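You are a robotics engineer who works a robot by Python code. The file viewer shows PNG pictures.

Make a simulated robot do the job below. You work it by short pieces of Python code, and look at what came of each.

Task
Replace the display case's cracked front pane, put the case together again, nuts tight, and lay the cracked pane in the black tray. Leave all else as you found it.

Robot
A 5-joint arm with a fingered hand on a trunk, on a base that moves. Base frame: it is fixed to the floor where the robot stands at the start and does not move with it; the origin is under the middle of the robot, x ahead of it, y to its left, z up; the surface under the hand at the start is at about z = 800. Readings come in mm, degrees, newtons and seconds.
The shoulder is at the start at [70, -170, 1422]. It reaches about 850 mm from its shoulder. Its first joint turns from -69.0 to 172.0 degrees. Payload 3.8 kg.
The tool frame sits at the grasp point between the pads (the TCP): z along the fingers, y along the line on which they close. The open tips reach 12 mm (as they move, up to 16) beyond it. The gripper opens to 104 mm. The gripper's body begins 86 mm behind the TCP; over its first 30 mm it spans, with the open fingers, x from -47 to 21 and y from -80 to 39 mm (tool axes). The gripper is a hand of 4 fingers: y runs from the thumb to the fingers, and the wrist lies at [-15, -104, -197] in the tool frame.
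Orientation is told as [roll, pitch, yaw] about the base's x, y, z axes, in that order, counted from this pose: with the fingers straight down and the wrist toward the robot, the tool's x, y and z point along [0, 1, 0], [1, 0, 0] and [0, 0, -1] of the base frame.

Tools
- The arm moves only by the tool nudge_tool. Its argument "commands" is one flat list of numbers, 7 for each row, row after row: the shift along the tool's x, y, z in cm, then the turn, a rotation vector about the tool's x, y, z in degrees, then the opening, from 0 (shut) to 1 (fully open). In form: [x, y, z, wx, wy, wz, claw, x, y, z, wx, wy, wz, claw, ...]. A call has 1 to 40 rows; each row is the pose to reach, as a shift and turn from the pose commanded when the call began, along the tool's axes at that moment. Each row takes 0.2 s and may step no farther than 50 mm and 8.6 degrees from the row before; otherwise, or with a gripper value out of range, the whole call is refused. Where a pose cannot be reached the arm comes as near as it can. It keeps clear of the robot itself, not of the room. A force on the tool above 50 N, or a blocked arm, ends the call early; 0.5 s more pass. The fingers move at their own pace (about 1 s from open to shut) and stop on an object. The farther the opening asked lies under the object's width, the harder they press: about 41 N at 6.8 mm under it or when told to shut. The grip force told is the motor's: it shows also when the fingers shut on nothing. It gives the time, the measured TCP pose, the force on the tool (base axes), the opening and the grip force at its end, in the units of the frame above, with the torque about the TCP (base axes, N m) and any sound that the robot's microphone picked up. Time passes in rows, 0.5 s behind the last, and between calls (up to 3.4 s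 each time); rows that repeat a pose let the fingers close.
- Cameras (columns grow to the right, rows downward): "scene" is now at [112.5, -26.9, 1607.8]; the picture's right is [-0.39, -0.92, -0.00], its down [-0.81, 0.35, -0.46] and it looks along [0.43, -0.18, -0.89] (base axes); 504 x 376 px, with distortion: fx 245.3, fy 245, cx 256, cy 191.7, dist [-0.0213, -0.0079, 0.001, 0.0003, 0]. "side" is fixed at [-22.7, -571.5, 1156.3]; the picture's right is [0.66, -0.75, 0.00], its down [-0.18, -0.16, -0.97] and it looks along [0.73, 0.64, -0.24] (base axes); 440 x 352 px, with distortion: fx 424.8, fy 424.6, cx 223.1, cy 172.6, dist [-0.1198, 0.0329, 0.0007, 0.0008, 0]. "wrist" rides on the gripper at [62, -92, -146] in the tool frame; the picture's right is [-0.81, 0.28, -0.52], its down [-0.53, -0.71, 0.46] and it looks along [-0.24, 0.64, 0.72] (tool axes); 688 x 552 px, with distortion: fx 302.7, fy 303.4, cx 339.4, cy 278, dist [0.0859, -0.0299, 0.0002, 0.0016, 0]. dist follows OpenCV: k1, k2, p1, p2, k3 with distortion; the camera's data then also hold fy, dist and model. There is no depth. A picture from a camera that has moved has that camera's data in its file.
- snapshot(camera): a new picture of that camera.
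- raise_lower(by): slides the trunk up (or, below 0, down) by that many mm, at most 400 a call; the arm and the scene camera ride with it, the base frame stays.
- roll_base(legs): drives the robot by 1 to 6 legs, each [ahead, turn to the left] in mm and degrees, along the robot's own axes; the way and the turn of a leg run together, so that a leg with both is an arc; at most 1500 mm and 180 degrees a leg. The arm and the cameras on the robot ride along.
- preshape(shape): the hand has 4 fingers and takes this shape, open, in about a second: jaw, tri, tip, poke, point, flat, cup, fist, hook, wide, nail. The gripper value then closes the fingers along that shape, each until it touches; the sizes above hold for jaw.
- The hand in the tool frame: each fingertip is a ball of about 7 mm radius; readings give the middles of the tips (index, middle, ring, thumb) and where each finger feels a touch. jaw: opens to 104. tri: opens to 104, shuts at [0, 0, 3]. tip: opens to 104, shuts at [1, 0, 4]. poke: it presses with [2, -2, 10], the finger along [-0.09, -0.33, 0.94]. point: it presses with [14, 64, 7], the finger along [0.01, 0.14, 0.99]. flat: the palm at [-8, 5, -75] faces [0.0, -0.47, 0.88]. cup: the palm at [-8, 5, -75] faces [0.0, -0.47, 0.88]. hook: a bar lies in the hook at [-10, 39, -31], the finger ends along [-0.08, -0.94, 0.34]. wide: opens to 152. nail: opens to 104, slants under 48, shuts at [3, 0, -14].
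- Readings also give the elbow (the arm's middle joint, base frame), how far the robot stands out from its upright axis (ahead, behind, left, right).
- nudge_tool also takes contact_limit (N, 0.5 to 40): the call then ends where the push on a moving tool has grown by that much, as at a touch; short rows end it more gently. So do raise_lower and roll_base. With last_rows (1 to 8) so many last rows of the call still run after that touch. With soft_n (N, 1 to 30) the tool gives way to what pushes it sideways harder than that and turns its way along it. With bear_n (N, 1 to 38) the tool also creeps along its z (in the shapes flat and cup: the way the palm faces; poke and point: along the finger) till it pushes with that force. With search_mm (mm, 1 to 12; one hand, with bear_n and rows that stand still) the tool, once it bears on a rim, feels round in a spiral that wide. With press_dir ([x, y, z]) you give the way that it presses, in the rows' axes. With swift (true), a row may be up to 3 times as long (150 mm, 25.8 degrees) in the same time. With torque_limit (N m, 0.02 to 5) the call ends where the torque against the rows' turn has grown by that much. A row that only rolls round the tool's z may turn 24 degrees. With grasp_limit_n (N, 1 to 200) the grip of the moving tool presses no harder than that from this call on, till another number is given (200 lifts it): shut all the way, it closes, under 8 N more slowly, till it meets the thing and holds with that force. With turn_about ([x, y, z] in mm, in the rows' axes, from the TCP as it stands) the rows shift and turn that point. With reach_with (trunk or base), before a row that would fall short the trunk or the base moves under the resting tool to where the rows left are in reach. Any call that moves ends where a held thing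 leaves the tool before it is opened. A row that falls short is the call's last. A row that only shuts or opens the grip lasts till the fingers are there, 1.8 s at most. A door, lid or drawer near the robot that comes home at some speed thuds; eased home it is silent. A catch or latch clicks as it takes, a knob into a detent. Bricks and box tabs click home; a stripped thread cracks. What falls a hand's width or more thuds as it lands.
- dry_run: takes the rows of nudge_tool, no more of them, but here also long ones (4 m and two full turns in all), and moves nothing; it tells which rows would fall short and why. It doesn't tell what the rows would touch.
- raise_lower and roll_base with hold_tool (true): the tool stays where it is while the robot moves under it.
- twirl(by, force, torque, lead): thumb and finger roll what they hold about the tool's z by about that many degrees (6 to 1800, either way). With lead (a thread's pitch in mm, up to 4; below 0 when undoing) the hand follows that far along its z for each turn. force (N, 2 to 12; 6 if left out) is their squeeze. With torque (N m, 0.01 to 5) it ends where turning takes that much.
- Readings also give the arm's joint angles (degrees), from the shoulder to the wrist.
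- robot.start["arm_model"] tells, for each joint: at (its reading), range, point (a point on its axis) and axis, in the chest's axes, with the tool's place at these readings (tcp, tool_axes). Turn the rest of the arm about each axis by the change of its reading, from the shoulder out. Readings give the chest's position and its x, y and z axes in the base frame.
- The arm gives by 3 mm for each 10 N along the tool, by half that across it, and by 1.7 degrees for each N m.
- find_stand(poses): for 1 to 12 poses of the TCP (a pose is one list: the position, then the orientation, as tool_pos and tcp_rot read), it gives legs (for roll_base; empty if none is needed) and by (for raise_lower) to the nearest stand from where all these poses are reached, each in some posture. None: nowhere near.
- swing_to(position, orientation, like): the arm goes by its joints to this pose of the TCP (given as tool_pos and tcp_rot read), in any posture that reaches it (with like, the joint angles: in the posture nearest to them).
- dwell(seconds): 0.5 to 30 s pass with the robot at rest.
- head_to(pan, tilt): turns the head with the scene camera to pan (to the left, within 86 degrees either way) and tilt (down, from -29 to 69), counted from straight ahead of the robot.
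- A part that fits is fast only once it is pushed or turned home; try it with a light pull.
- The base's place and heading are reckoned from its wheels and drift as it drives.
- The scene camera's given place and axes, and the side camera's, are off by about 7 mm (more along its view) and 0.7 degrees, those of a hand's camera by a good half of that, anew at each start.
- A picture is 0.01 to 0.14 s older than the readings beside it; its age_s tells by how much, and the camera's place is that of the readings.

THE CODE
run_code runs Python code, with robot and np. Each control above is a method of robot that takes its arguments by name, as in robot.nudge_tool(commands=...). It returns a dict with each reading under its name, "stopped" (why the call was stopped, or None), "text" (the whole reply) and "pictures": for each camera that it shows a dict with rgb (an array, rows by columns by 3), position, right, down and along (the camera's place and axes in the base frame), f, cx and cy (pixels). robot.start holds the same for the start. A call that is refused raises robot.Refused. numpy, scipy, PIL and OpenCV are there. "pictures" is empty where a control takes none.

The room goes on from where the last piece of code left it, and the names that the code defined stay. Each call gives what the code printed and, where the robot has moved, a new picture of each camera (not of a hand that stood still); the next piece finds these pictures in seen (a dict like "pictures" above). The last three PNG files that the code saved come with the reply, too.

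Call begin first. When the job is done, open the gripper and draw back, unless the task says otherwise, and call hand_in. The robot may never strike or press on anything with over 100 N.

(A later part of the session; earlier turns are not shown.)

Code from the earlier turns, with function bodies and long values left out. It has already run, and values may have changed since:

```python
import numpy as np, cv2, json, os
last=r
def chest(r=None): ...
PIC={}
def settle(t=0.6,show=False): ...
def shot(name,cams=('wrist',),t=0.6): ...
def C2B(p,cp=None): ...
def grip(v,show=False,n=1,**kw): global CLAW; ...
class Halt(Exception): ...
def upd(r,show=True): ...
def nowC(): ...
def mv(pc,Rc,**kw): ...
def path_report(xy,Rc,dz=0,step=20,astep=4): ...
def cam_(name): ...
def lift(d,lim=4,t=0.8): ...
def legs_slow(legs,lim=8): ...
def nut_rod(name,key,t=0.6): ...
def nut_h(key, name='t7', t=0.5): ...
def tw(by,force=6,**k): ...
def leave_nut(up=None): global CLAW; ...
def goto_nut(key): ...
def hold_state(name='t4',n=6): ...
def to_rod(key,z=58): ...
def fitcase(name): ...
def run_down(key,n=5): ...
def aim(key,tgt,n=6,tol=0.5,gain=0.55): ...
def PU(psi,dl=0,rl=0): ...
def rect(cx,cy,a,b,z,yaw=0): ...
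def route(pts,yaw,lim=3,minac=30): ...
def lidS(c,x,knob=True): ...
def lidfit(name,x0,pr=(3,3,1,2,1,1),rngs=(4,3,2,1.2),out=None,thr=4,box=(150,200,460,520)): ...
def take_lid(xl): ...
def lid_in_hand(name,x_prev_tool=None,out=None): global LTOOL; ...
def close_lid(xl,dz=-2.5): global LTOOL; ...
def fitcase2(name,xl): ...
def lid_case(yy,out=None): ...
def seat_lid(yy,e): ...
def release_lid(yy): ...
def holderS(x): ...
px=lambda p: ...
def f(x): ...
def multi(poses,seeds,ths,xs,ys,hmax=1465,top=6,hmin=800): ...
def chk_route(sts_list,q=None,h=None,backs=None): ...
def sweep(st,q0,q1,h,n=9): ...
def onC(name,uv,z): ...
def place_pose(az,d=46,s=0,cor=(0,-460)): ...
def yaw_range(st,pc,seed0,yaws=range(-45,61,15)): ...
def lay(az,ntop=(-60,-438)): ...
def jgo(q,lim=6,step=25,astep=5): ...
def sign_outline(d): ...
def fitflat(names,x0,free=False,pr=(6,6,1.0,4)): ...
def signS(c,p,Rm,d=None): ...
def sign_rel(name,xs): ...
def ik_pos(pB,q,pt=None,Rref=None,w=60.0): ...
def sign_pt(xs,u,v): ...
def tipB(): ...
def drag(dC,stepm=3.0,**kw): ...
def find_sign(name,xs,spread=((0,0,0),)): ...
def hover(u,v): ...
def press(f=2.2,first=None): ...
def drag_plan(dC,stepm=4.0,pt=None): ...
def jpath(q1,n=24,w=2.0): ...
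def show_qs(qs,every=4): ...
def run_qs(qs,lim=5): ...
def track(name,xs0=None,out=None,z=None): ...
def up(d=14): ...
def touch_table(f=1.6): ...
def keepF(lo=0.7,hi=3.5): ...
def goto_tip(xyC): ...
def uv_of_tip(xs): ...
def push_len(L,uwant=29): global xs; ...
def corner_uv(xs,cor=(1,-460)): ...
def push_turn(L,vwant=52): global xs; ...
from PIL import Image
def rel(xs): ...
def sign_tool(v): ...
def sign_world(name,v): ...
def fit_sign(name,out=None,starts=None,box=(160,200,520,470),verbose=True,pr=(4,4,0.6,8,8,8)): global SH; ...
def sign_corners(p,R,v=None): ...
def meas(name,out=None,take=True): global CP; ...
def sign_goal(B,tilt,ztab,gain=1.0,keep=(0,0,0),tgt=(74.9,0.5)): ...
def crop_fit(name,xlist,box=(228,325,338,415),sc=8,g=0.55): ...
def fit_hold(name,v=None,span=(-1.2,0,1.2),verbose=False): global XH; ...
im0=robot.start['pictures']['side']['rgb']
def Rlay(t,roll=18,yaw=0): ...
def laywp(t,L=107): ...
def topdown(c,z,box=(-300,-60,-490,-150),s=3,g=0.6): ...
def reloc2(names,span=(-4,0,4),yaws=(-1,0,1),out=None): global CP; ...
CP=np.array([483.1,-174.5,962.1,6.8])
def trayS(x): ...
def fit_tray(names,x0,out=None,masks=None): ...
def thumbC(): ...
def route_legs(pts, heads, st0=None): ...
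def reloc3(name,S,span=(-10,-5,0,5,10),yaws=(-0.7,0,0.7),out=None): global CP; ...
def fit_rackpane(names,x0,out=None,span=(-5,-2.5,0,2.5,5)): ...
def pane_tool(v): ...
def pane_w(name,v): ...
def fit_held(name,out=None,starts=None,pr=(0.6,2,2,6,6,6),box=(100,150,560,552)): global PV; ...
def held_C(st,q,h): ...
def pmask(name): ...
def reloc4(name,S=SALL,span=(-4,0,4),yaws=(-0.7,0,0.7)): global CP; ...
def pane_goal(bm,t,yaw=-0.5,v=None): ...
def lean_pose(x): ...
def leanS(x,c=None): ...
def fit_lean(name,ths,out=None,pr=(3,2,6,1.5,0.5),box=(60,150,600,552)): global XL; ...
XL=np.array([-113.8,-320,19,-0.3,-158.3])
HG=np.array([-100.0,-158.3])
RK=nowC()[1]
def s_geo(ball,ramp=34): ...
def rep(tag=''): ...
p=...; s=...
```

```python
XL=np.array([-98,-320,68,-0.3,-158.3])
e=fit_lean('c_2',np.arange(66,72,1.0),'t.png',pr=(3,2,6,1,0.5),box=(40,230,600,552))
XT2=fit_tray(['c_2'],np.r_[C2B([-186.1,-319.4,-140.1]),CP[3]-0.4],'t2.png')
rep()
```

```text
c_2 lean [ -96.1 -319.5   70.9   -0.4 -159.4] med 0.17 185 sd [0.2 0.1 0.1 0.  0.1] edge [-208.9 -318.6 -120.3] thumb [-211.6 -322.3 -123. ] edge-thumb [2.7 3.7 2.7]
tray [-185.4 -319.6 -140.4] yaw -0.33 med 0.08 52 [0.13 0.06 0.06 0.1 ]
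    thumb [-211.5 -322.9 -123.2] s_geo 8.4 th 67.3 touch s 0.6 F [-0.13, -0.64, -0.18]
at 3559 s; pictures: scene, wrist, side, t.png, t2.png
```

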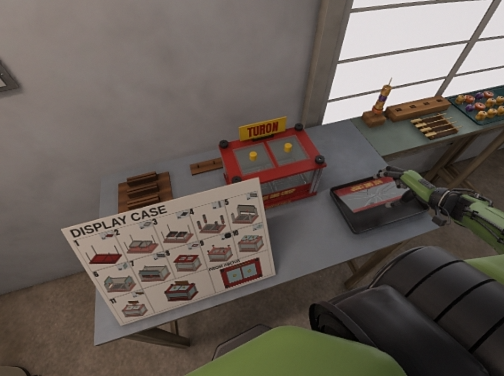

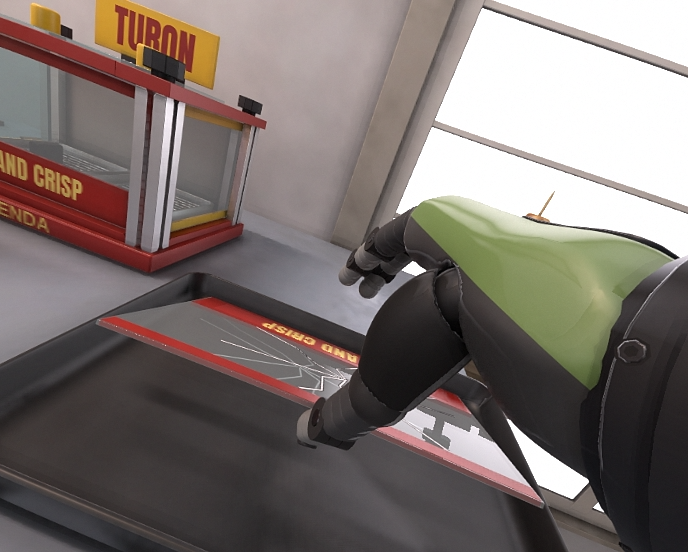

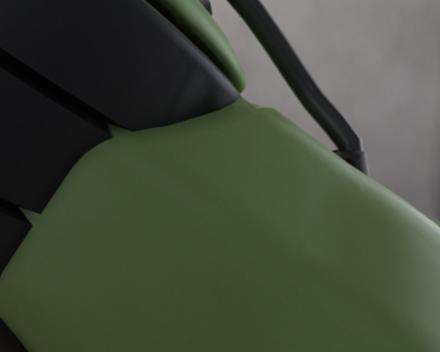

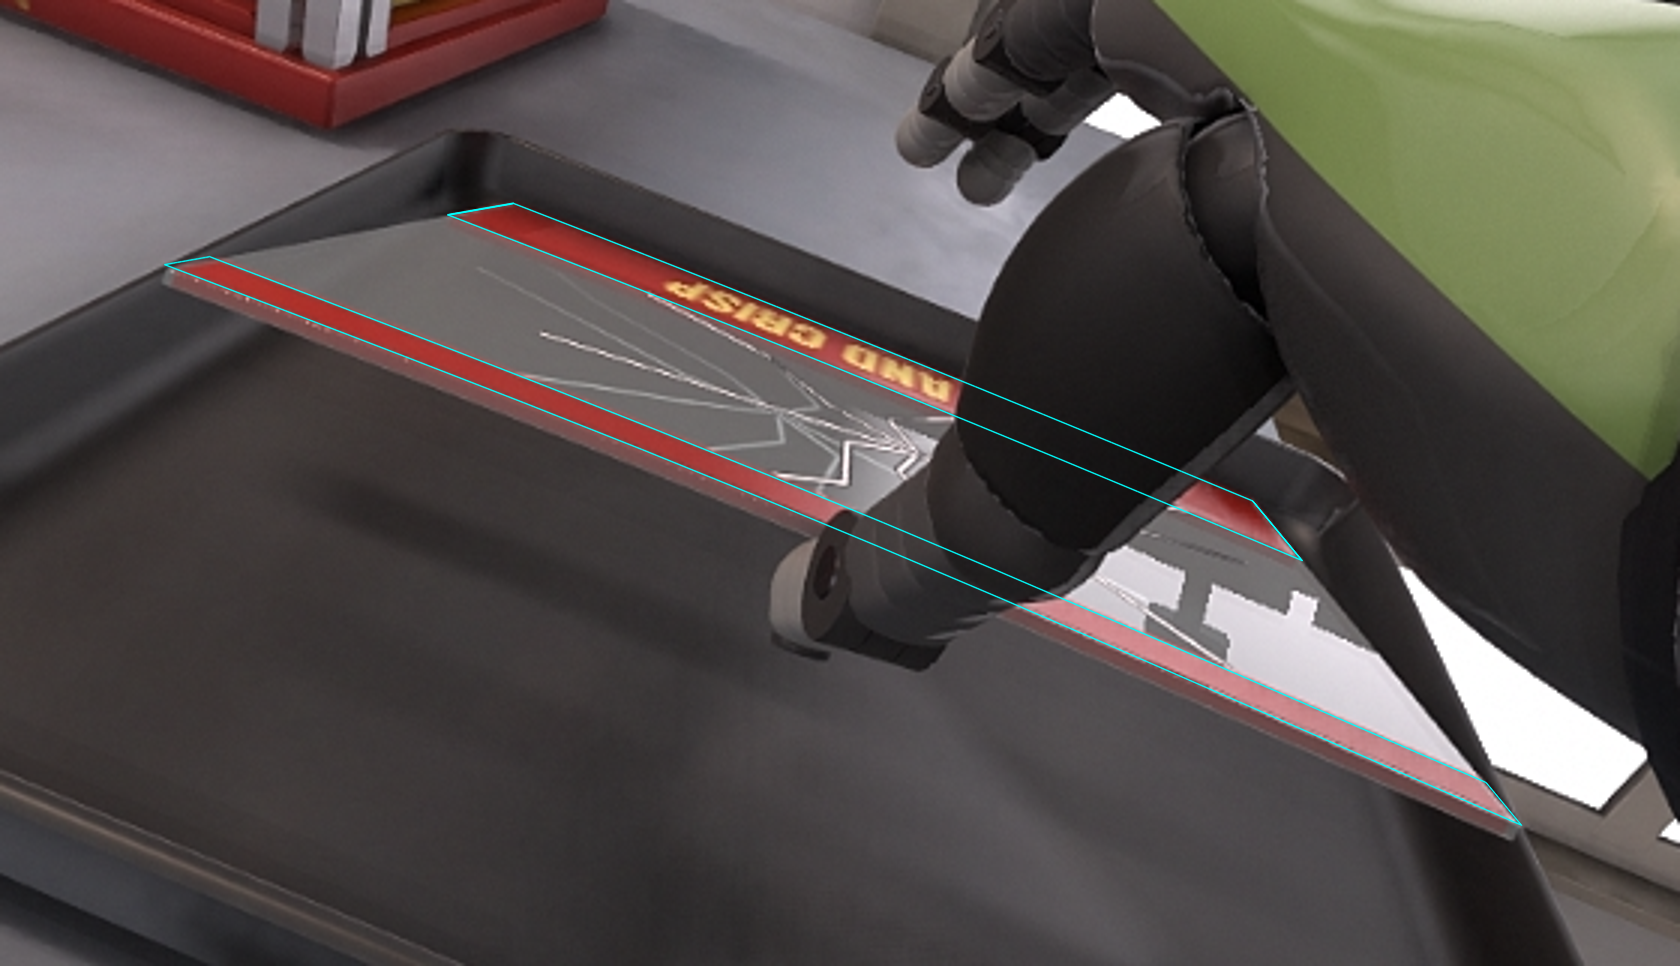

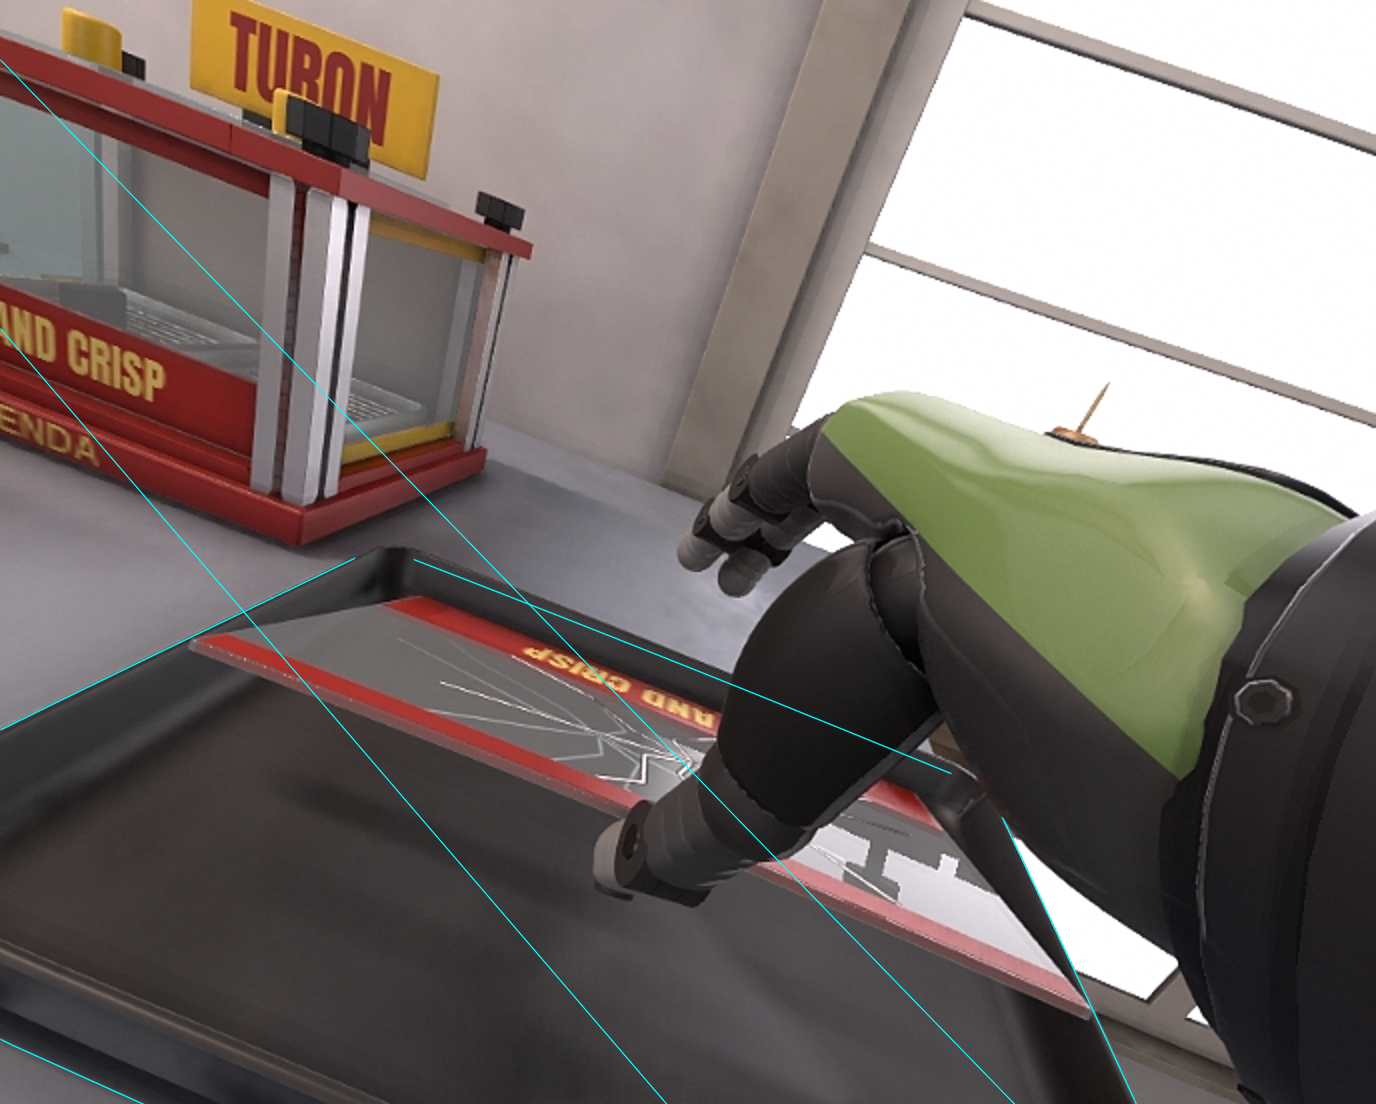

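```python
CLAW=0.7
r=robot.nudge_tool(commands=[0,0,0,0,0,0,0.7]); upd(r,False); print(last.get('touch'),thumbC().round(1))
dz=-144-thumbC()[2]
r=robot.raise_lower(by=float(dz),contact_limit=3); 
try: upd(r,False)
except Halt as e: print('halt',e)
s,th=rep('low')
shot('c_3',('wrist','scene'))
e=fit_lean('c_3',np.arange(74,90,1.5),'t.png',pr=(4,2,6,1,0.5),box=(40,230,600,552))
```

```text
None [-210.1 -321.7 -122.3]
   low thumb [-207.7 -322.2 -141.3] s_geo 20.6 th 71.4 touch s None F [-0.16, 0.26, -0.28]
c_3 lean [ -92.9 -320.7   84.8   -0.5 -156.3] med 0.27 167 sd [0.2 0.1 0.1 0.  0.1] edge [-211.8 -319.6 -145.5] thumb [-207.7 -322.2 -141.4] edge-thumb [-4.1  2.6 -4.1]
at 3563 s; pictures: scene, wrist, side, t.png
```

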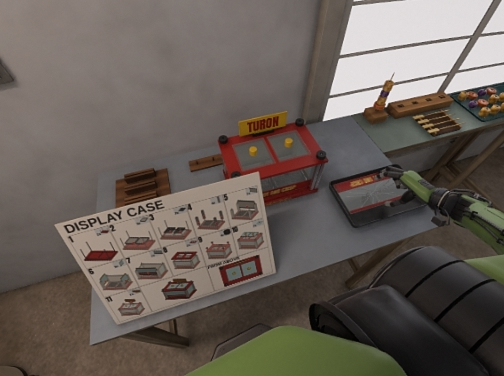

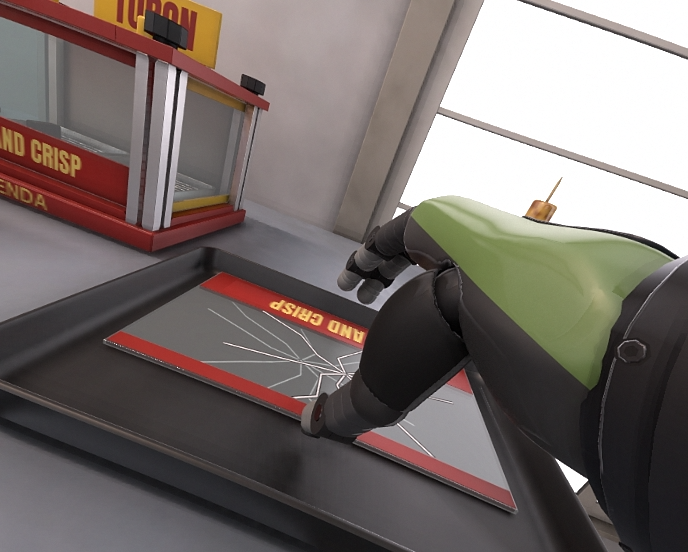

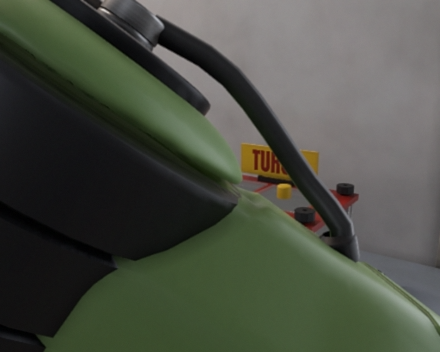

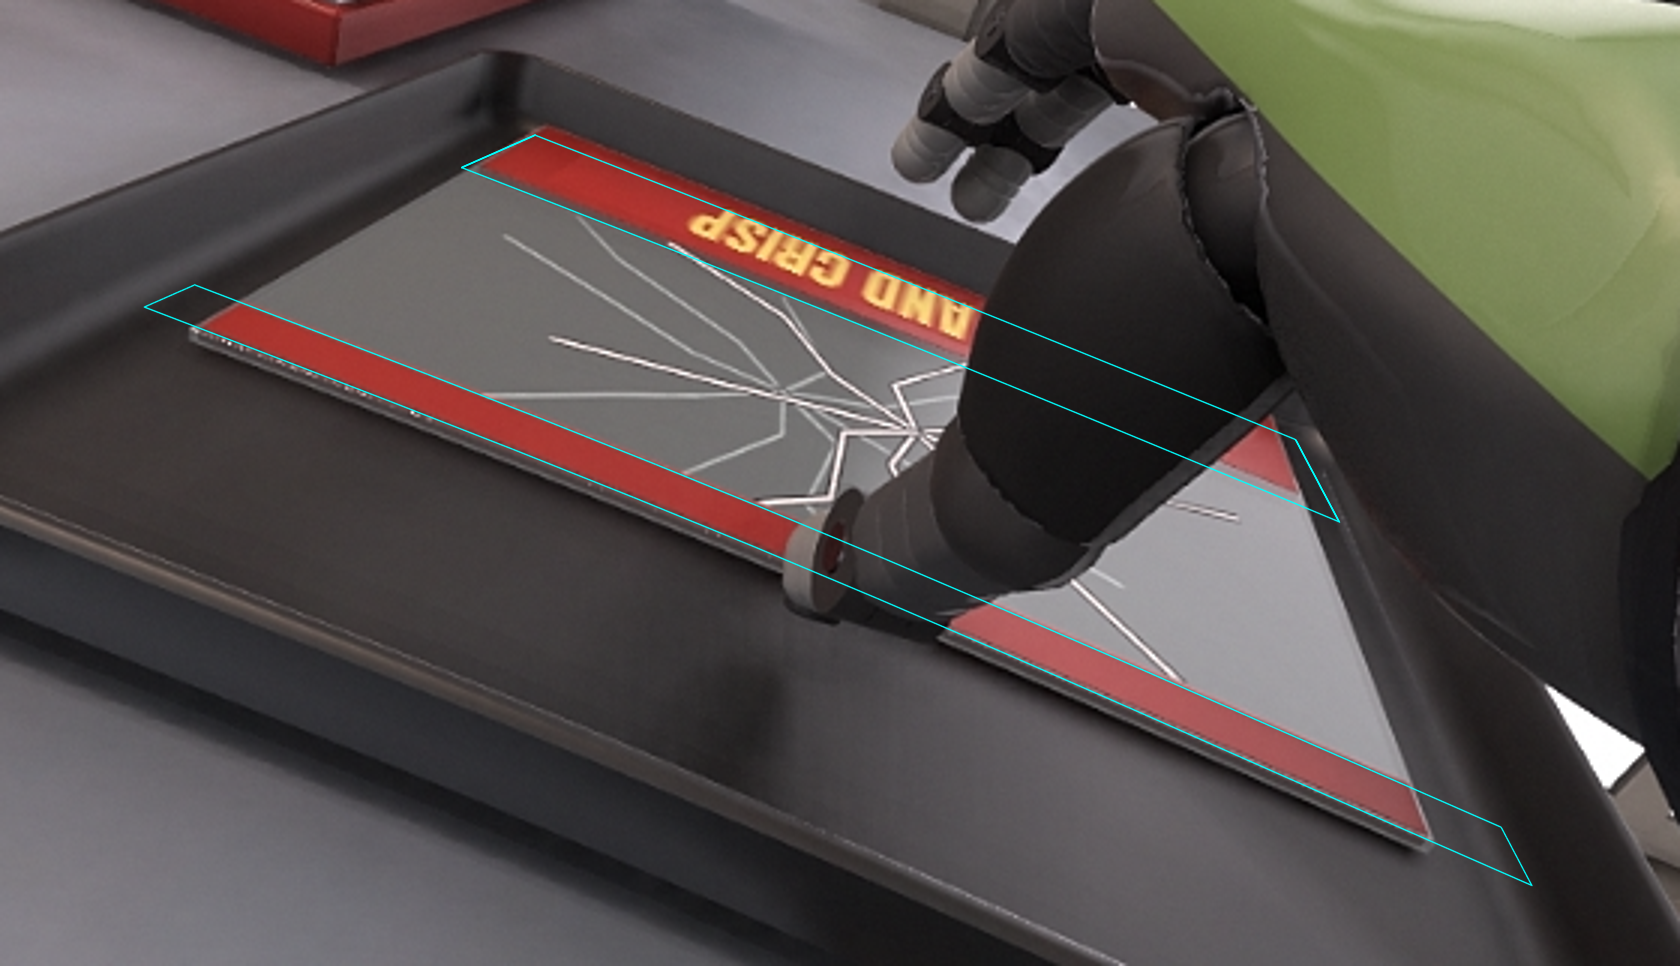

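```python
print('sound' in last['text'], [k for k in last.keys()])
lift(60,3); shot('c_4',('wrist',))
lift(80,3); shot('c_5',('wrist','scene'))
reloc2(['c_5'],span=(-2,0,2),yaws=(0,))
best=None
for dx in (0,5,10,15,20):
    x=fit_tray(['c_5','c_4'],np.r_[C2B([-186.1+dx,-319.4,-140.1]),CP[3]-0.4])
Image.fromarray(topdown(cam_('c_5'),-140,box=(-300,-40,-490,-130))).save('t.png')
```

```text
False ['stopped', 'text', 'time_s', 'tool_pos', 'tcp_rot', 'contact_force', 'mean force', 'moment', 'width', 'grasp_force', 'shape', 'fingertips', 'joint angles', 'elbow', 'trunk travel left (down, up)', 'robot x, y, heading', 'stands out', 'chest position', 'chest axes', 'head pan, tilt', 'pictures']
  z [-170.3 -321.6  -59.2] F [0.04, 0.02, -0.06] M [-0.01, -0.06, 0.01] 
  z [-169.9 -322.3   20.3] F [0.11, 0.02, -0.05] M [0.01, 0.0, -0.02] 
case [ 486.41 -166.51  960.76    7.32] med 0.22 603
tray [-185.4 -317.8 -139.2] yaw -0.44 med 0.25 124 [0.12 0.07 0.08 0.06]
tray [-185.  -317.8 -139.2] yaw -0.42 med 0.31 124 [0.13 0.07 0.09 0.07]
tray [-174.5 -318.  -139.1] yaw -0.35 med 0.28 98 [0.15 0.06 0.09 0.07]
tray [-172.6 -318.1 -139. ] yaw -0.29 med 0.24 104 [0.12 0.05 0.08 0.08]
tray [-163.3 -318.  -139.2] yaw -0.40 med 0.24 187 [0.06 0.05 0.06 0.04]
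at 3576 s; pictures: scene, wrist, side, t.png
```

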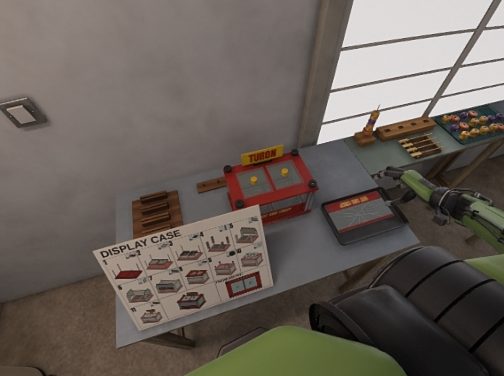

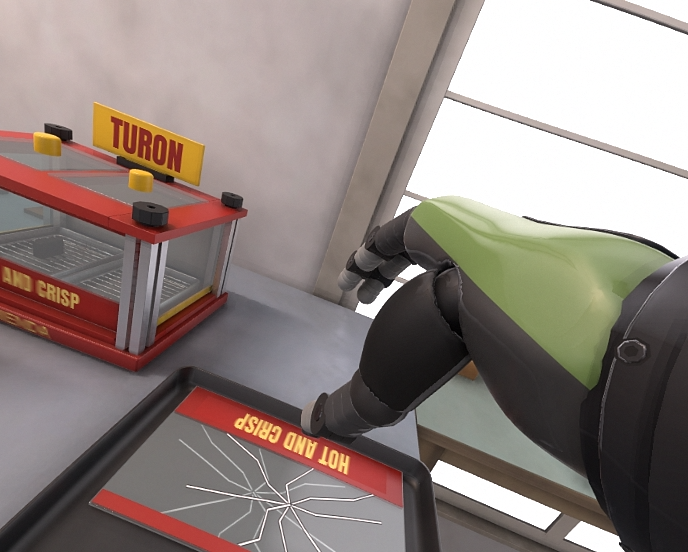

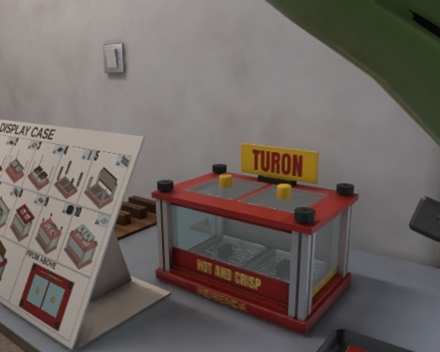

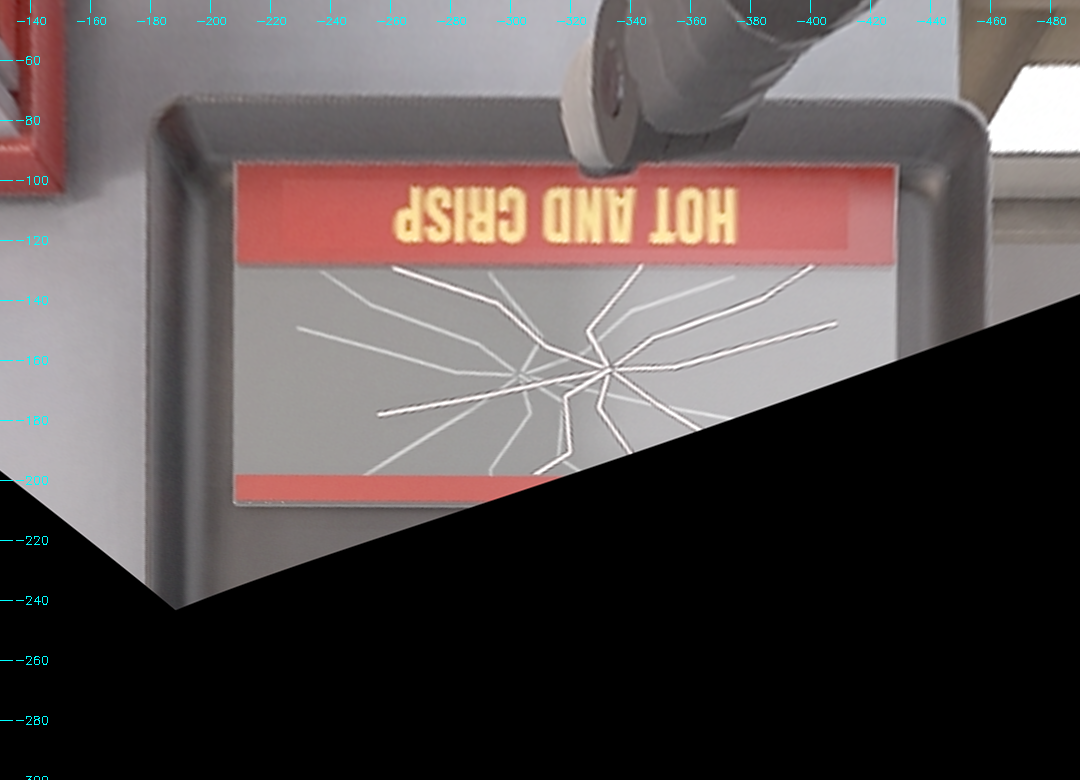

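```python
def sidecrop(im): return cv2.resize((255*(im/255.)**0.7).astype(np.uint8)[300:352,300:440],None,fx=8,fy=8,interpolation=cv2.INTER_CUBIC)
nowside=robot.snapshot(camera='side')['pictures']['side']['rgb']
Image.fromarray(np.vstack([sidecrop(im0),sidecrop(PIC['s8']['side']['rgb']),sidecrop(nowside)])).save('t.png')
grip(1.0); settle(0.5); print(thumbC(), last['fingertips'])
pt=np.array([-226,-318,-146.])-Rlay(20)@np.array(last['fingertips'][3]); print(pt)
path_report(pt[:2],Rlay(20))
```

```text
[-224.76 -323.53  -10.43] [[7.7, 57.3, 3.3], [-8.8, 59.6, 4.1], [-25.2, -6.8, -55.0], [-0.5, -59.9, 2.2]]
[-170.48 -318.2  -123.4 ]
path z 21.0 21.0 25.0 25.0 sheet [421. 450. 386. 383. 374.] mg 32 q [-34.  70.  61.  37.  84.]
at 3578 s; pictures: scene, wrist, side, t.png
```

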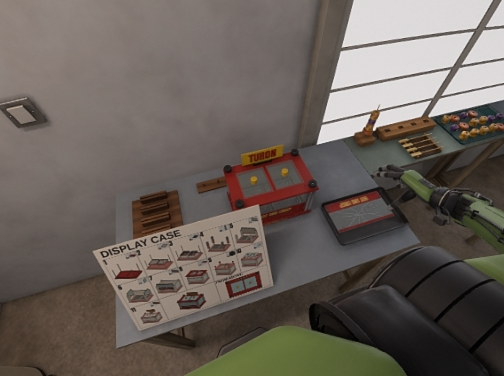

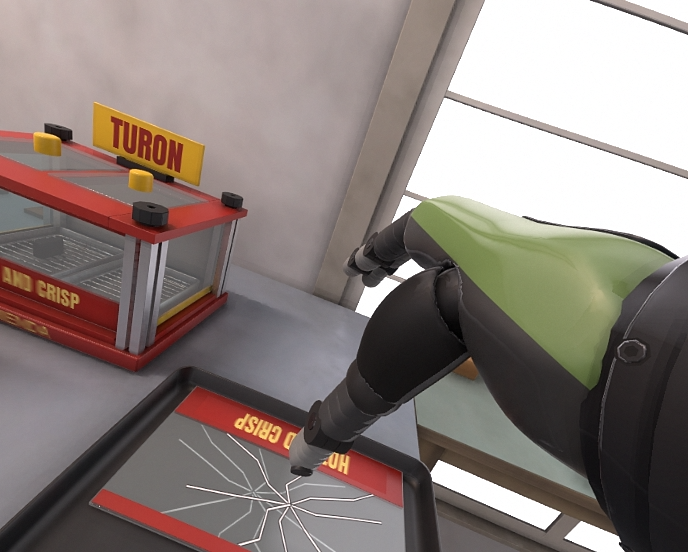

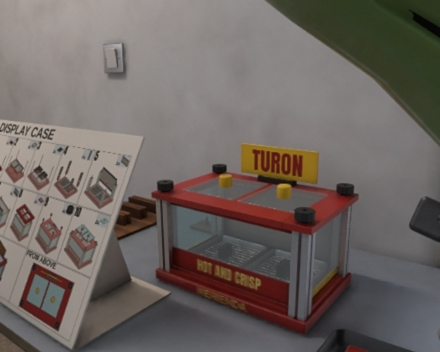

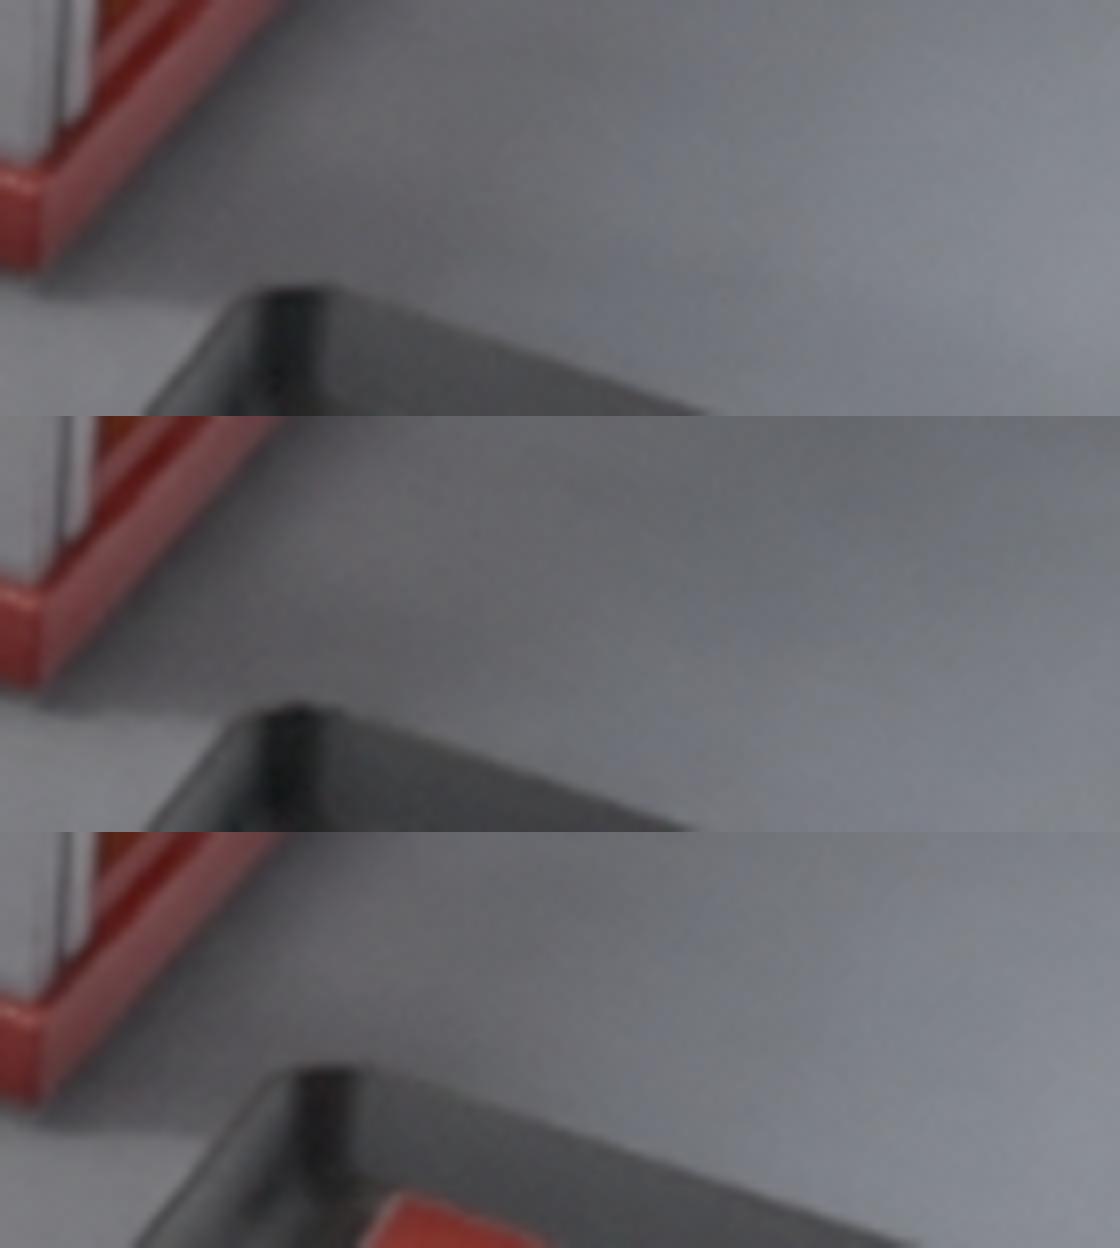

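```python
mv(pt[:2],Rlay(20),contact_limit=3); settle(0.6); print(thumbC())
lift(-120-thumbC()[2],3); shot('d_0',('wrist',))
XT=fit_tray(['d_0'],np.r_[C2B([-163.3,-318,-139.2]),CP[3]-0.4]); print(thumbC())
lift(-146-thumbC()[2],2.5); print(thumbC(),last.get('touch'))
legs_slow([[-24,0]]); print(thumbC(),last.get('touch'))
shot('d_1',('wrist',))
for dx in (0,-5,-10,-15): x=fit_tray(['d_1'],np.r_[C2B([-163.3+dx,-318,-139.2]),CP[3]-0.4])
Image.fromarray(topdown(cam_('d_1'),-139.5,box=(-300,-40,-490,-130))).save('t.png')
```

```text
at [-168.9 -319.4   25. ] q [-34.  69.  61.  37.  84.] h 1418 F [0.3, -1.0, -0.8]
[-224.38 -319.11    2.26]
  z [-168. -320.  -97.] F [0.0, -0.37, -0.01] M [0.0, 0.0, 0.01] 
tray [-163.9 -317.4 -138.1] yaw -0.28 med 0.24 99 [0.07 0.06 0.07 0.05]
[-223.37 -319.84 -119.93]
  z [-169.3 -319.6 -122. ] F [-0.24, 0.02, -0.3] M [0.02, 0.03, 0.02] 
[-224.66 -319.41 -144.87] None
stand [-142.2  -12.2    7.4] tcp [-194. -322. -123.] F [0.36, -0.05, -0.06] w 100.3
[-249.89 -321.48 -144.11] [None, None, None, [4.4, -66.0, -3.3]]
tray [-171.2 -319.2 -139.4] yaw -0.08 med 0.09 67 [0.11 0.16 0.14 0.07]
tray [-169.  -318.2 -140.8] yaw -0.52 med 0.29 93 [0.08 0.17 0.15 0.03]
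tray [-172.  -319.6 -139.3] yaw -0.68 med 0.35 83 [0.08 0.17 0.14 0.04]
tray [-181.8 -324.5 -133.9] yaw -0.16 med 0.10 84 [0.06 0.15 0.14 0.03]
at 3596 s; pictures: scene, wrist, side, t.png
```

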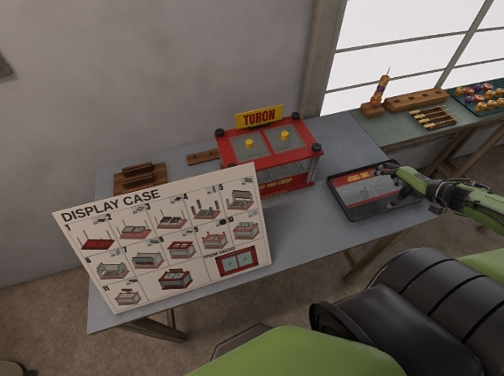

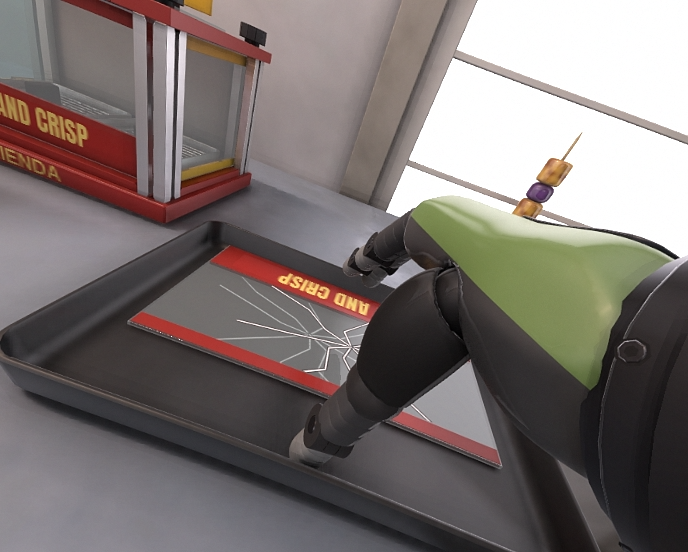

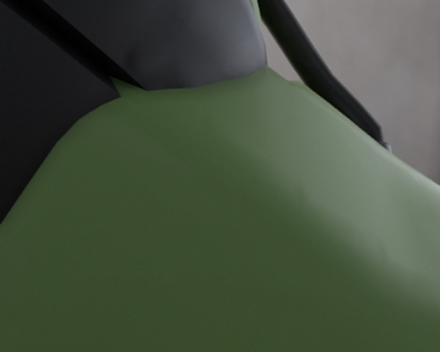

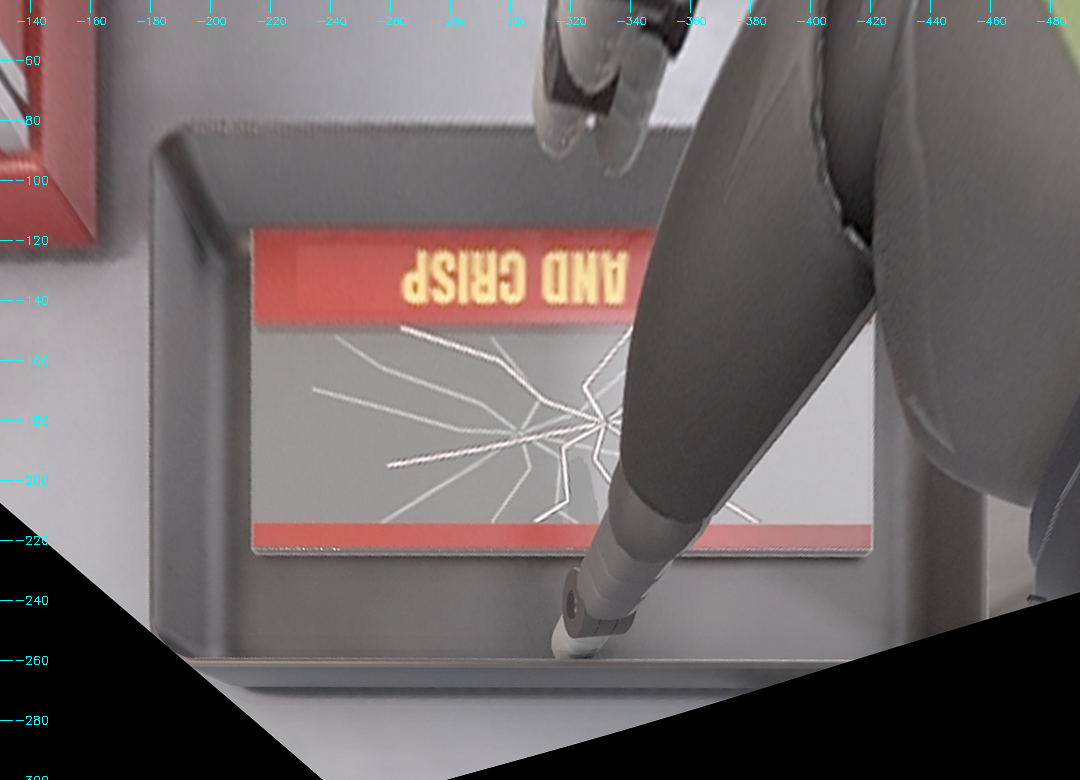

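```python
legs_slow([[-15,0]]); print(thumbC(),last.get('touch'))
legs_slow([[7,0]]); print(thumbC(),last.get('touch'))
lift(40,3); lift(110,3)
shot('d_2',('wrist','scene'))
reloc2(['d_2'],span=(-2,0,2),yaws=(0,))
x=fit_tray(['d_2'],np.r_[C2B([-186,-319,-139.2]),CP[3]-0.4])
nowside=robot.snapshot(camera='side')['pictures']['side']['rgb']
Image.fromarray(np.vstack([sidecrop(im0),sidecrop(nowside)])).save('t2.png')
Image.fromarray(topdown(cam_('d_2'),-139.5,box=(-300,-40,-490,-130))).save('t.png')
```

```text
stand [-158.1  -14.1    7.5] tcp [-209. -323. -123.] F [0.51, 0.15, -0.21] w 101.8
[-264.41 -322.66 -145.4 ] [None, None, None, [4.1, -66.9, -2.0]]
stand [-150.3  -14.4    7.5] tcp [-201. -323. -123.] F [-0.01, 0.4, -0.05] w 97.1
[-256.32 -322.25 -144.51] None
  z [-201.7 -323.   -82.3] F [-0.08, -0.15, 0.16] M [0.0, 0.0, 0.01] 
  z [-201.4 -322.7   26.9] F [0.04, 0.1, 0.23] M [0.0, 0.02, -0.02] 
case [ 485.56 -165.72  961.86    7.45] med 0.21 640
tray [-184.4 -317.8 -139.4] yaw 0.37 med 0.11 95 [0.13 0.06 0.11 0.07]
at 3615 s; pictures: scene, wrist, side, t2.png, t.png
```

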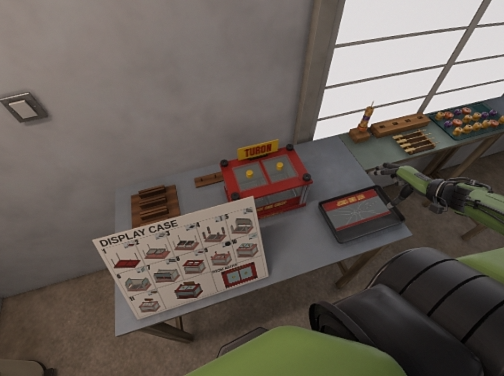

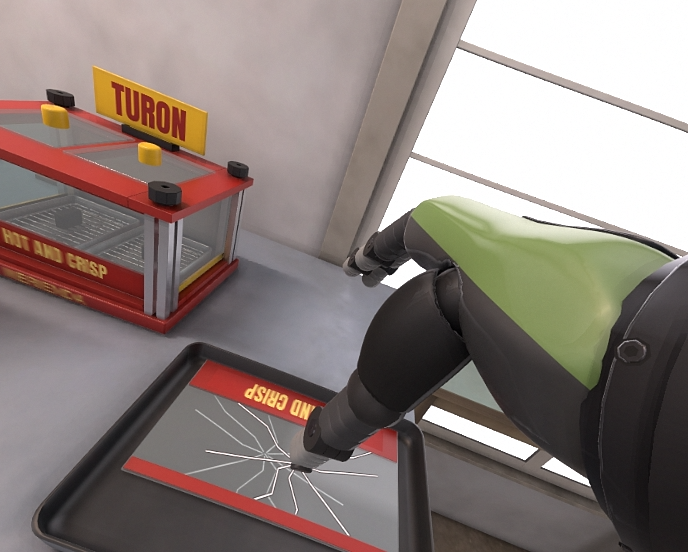

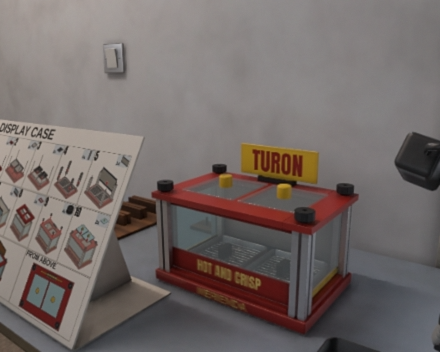

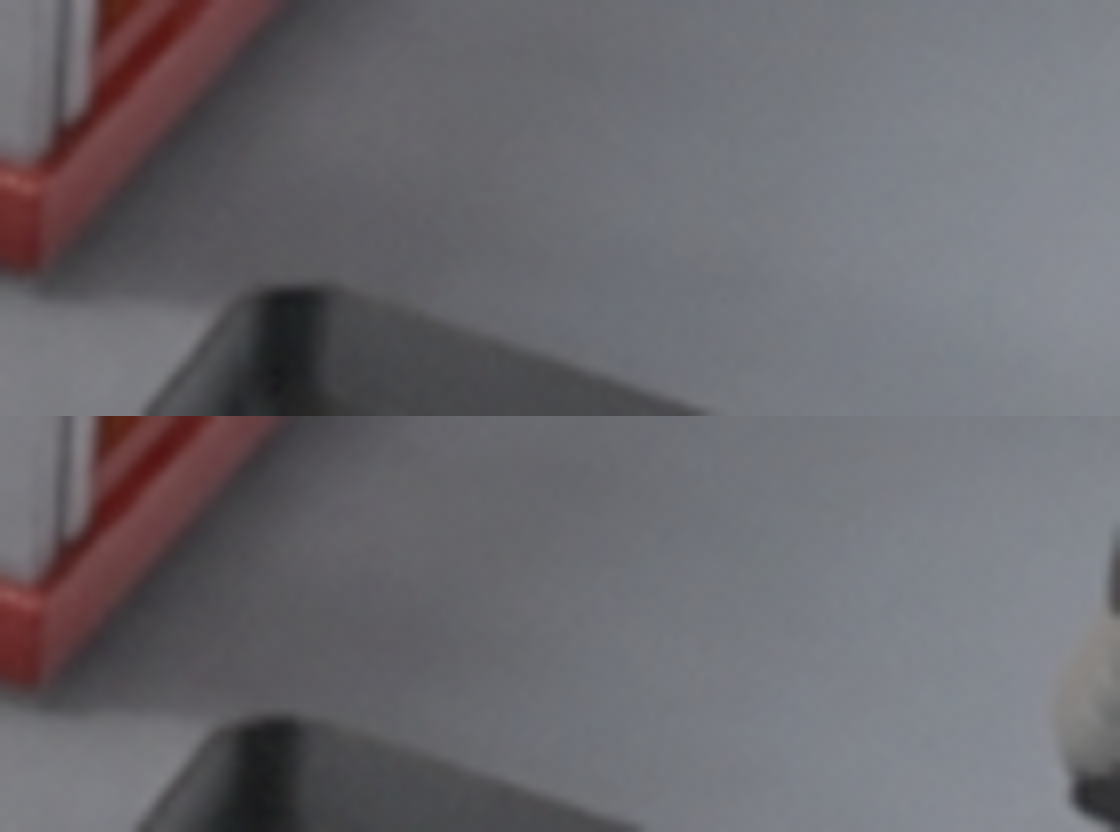

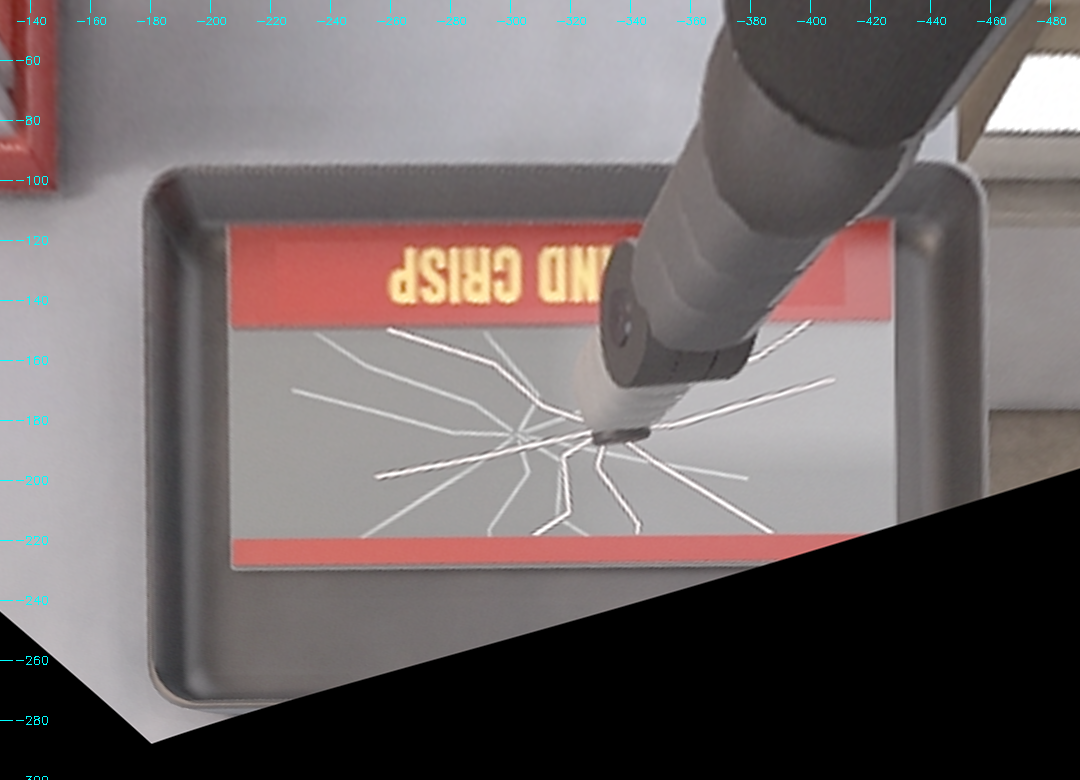

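```python
XL=np.array([-101,-318,90,0.4,-158.3]); e=fit_lean('d_2',[88,90],pr=(4,3,3,1,1))
lift(1470-chest()[0][2],4)
r=robot.preshape(shape='jaw'); upd(r,False); CLAW=1.0
legs_slow([[-90,0]])
r=robot.head_to(pan=-25,tilt=52); upd(r,False); settle(1.0)
shot('e_0',('wrist','scene','side'))
a=PIC['e_0']['side']['rgb']
d=np.clip(np.abs(a.astype(int)-im0.astype(int))*4,0,255).astype(np.uint8)
Image.fromarray(np.vstack([np.hstack([im0,a]),np.hstack([d,np.zeros_like(d)])])).resize((1760,1408),Image.LANCZOS).save('t.png')
s0=robot.start['pictures']['scene']['rgb']
Image.fromarray(np.hstack([s0,PIC['e_0']['scene']['rgb']])).resize((1915,714),Image.LANCZOS).save('t2.png')
print(nowC()[0],last['width'])
```

```text
d_2 lean [-104.3 -317.    88.3    0.5 -155.4] med 0.09 200 sd [0.2 0.1 0.1 0.  0.2] edge [-223.6 -318.  -151.9] thumb [-256.3 -322.1    5.5] edge-thumb [  32.7    4.1 -157.4]
  z [-201.4 -323.2   79. ] F [-0.42, 0.14, -0.31] M [-0.02, 0.05, 0.01] 
stand [-235.7  -23.6    7.3] tcp [-288. -334.   79.] F [0.04, 0.05, 0.05] w 103.0
[-288.27 -333.89   78.92] 103.0
at 3628 s; pictures: scene, wrist, side, t.png, t2.png
```

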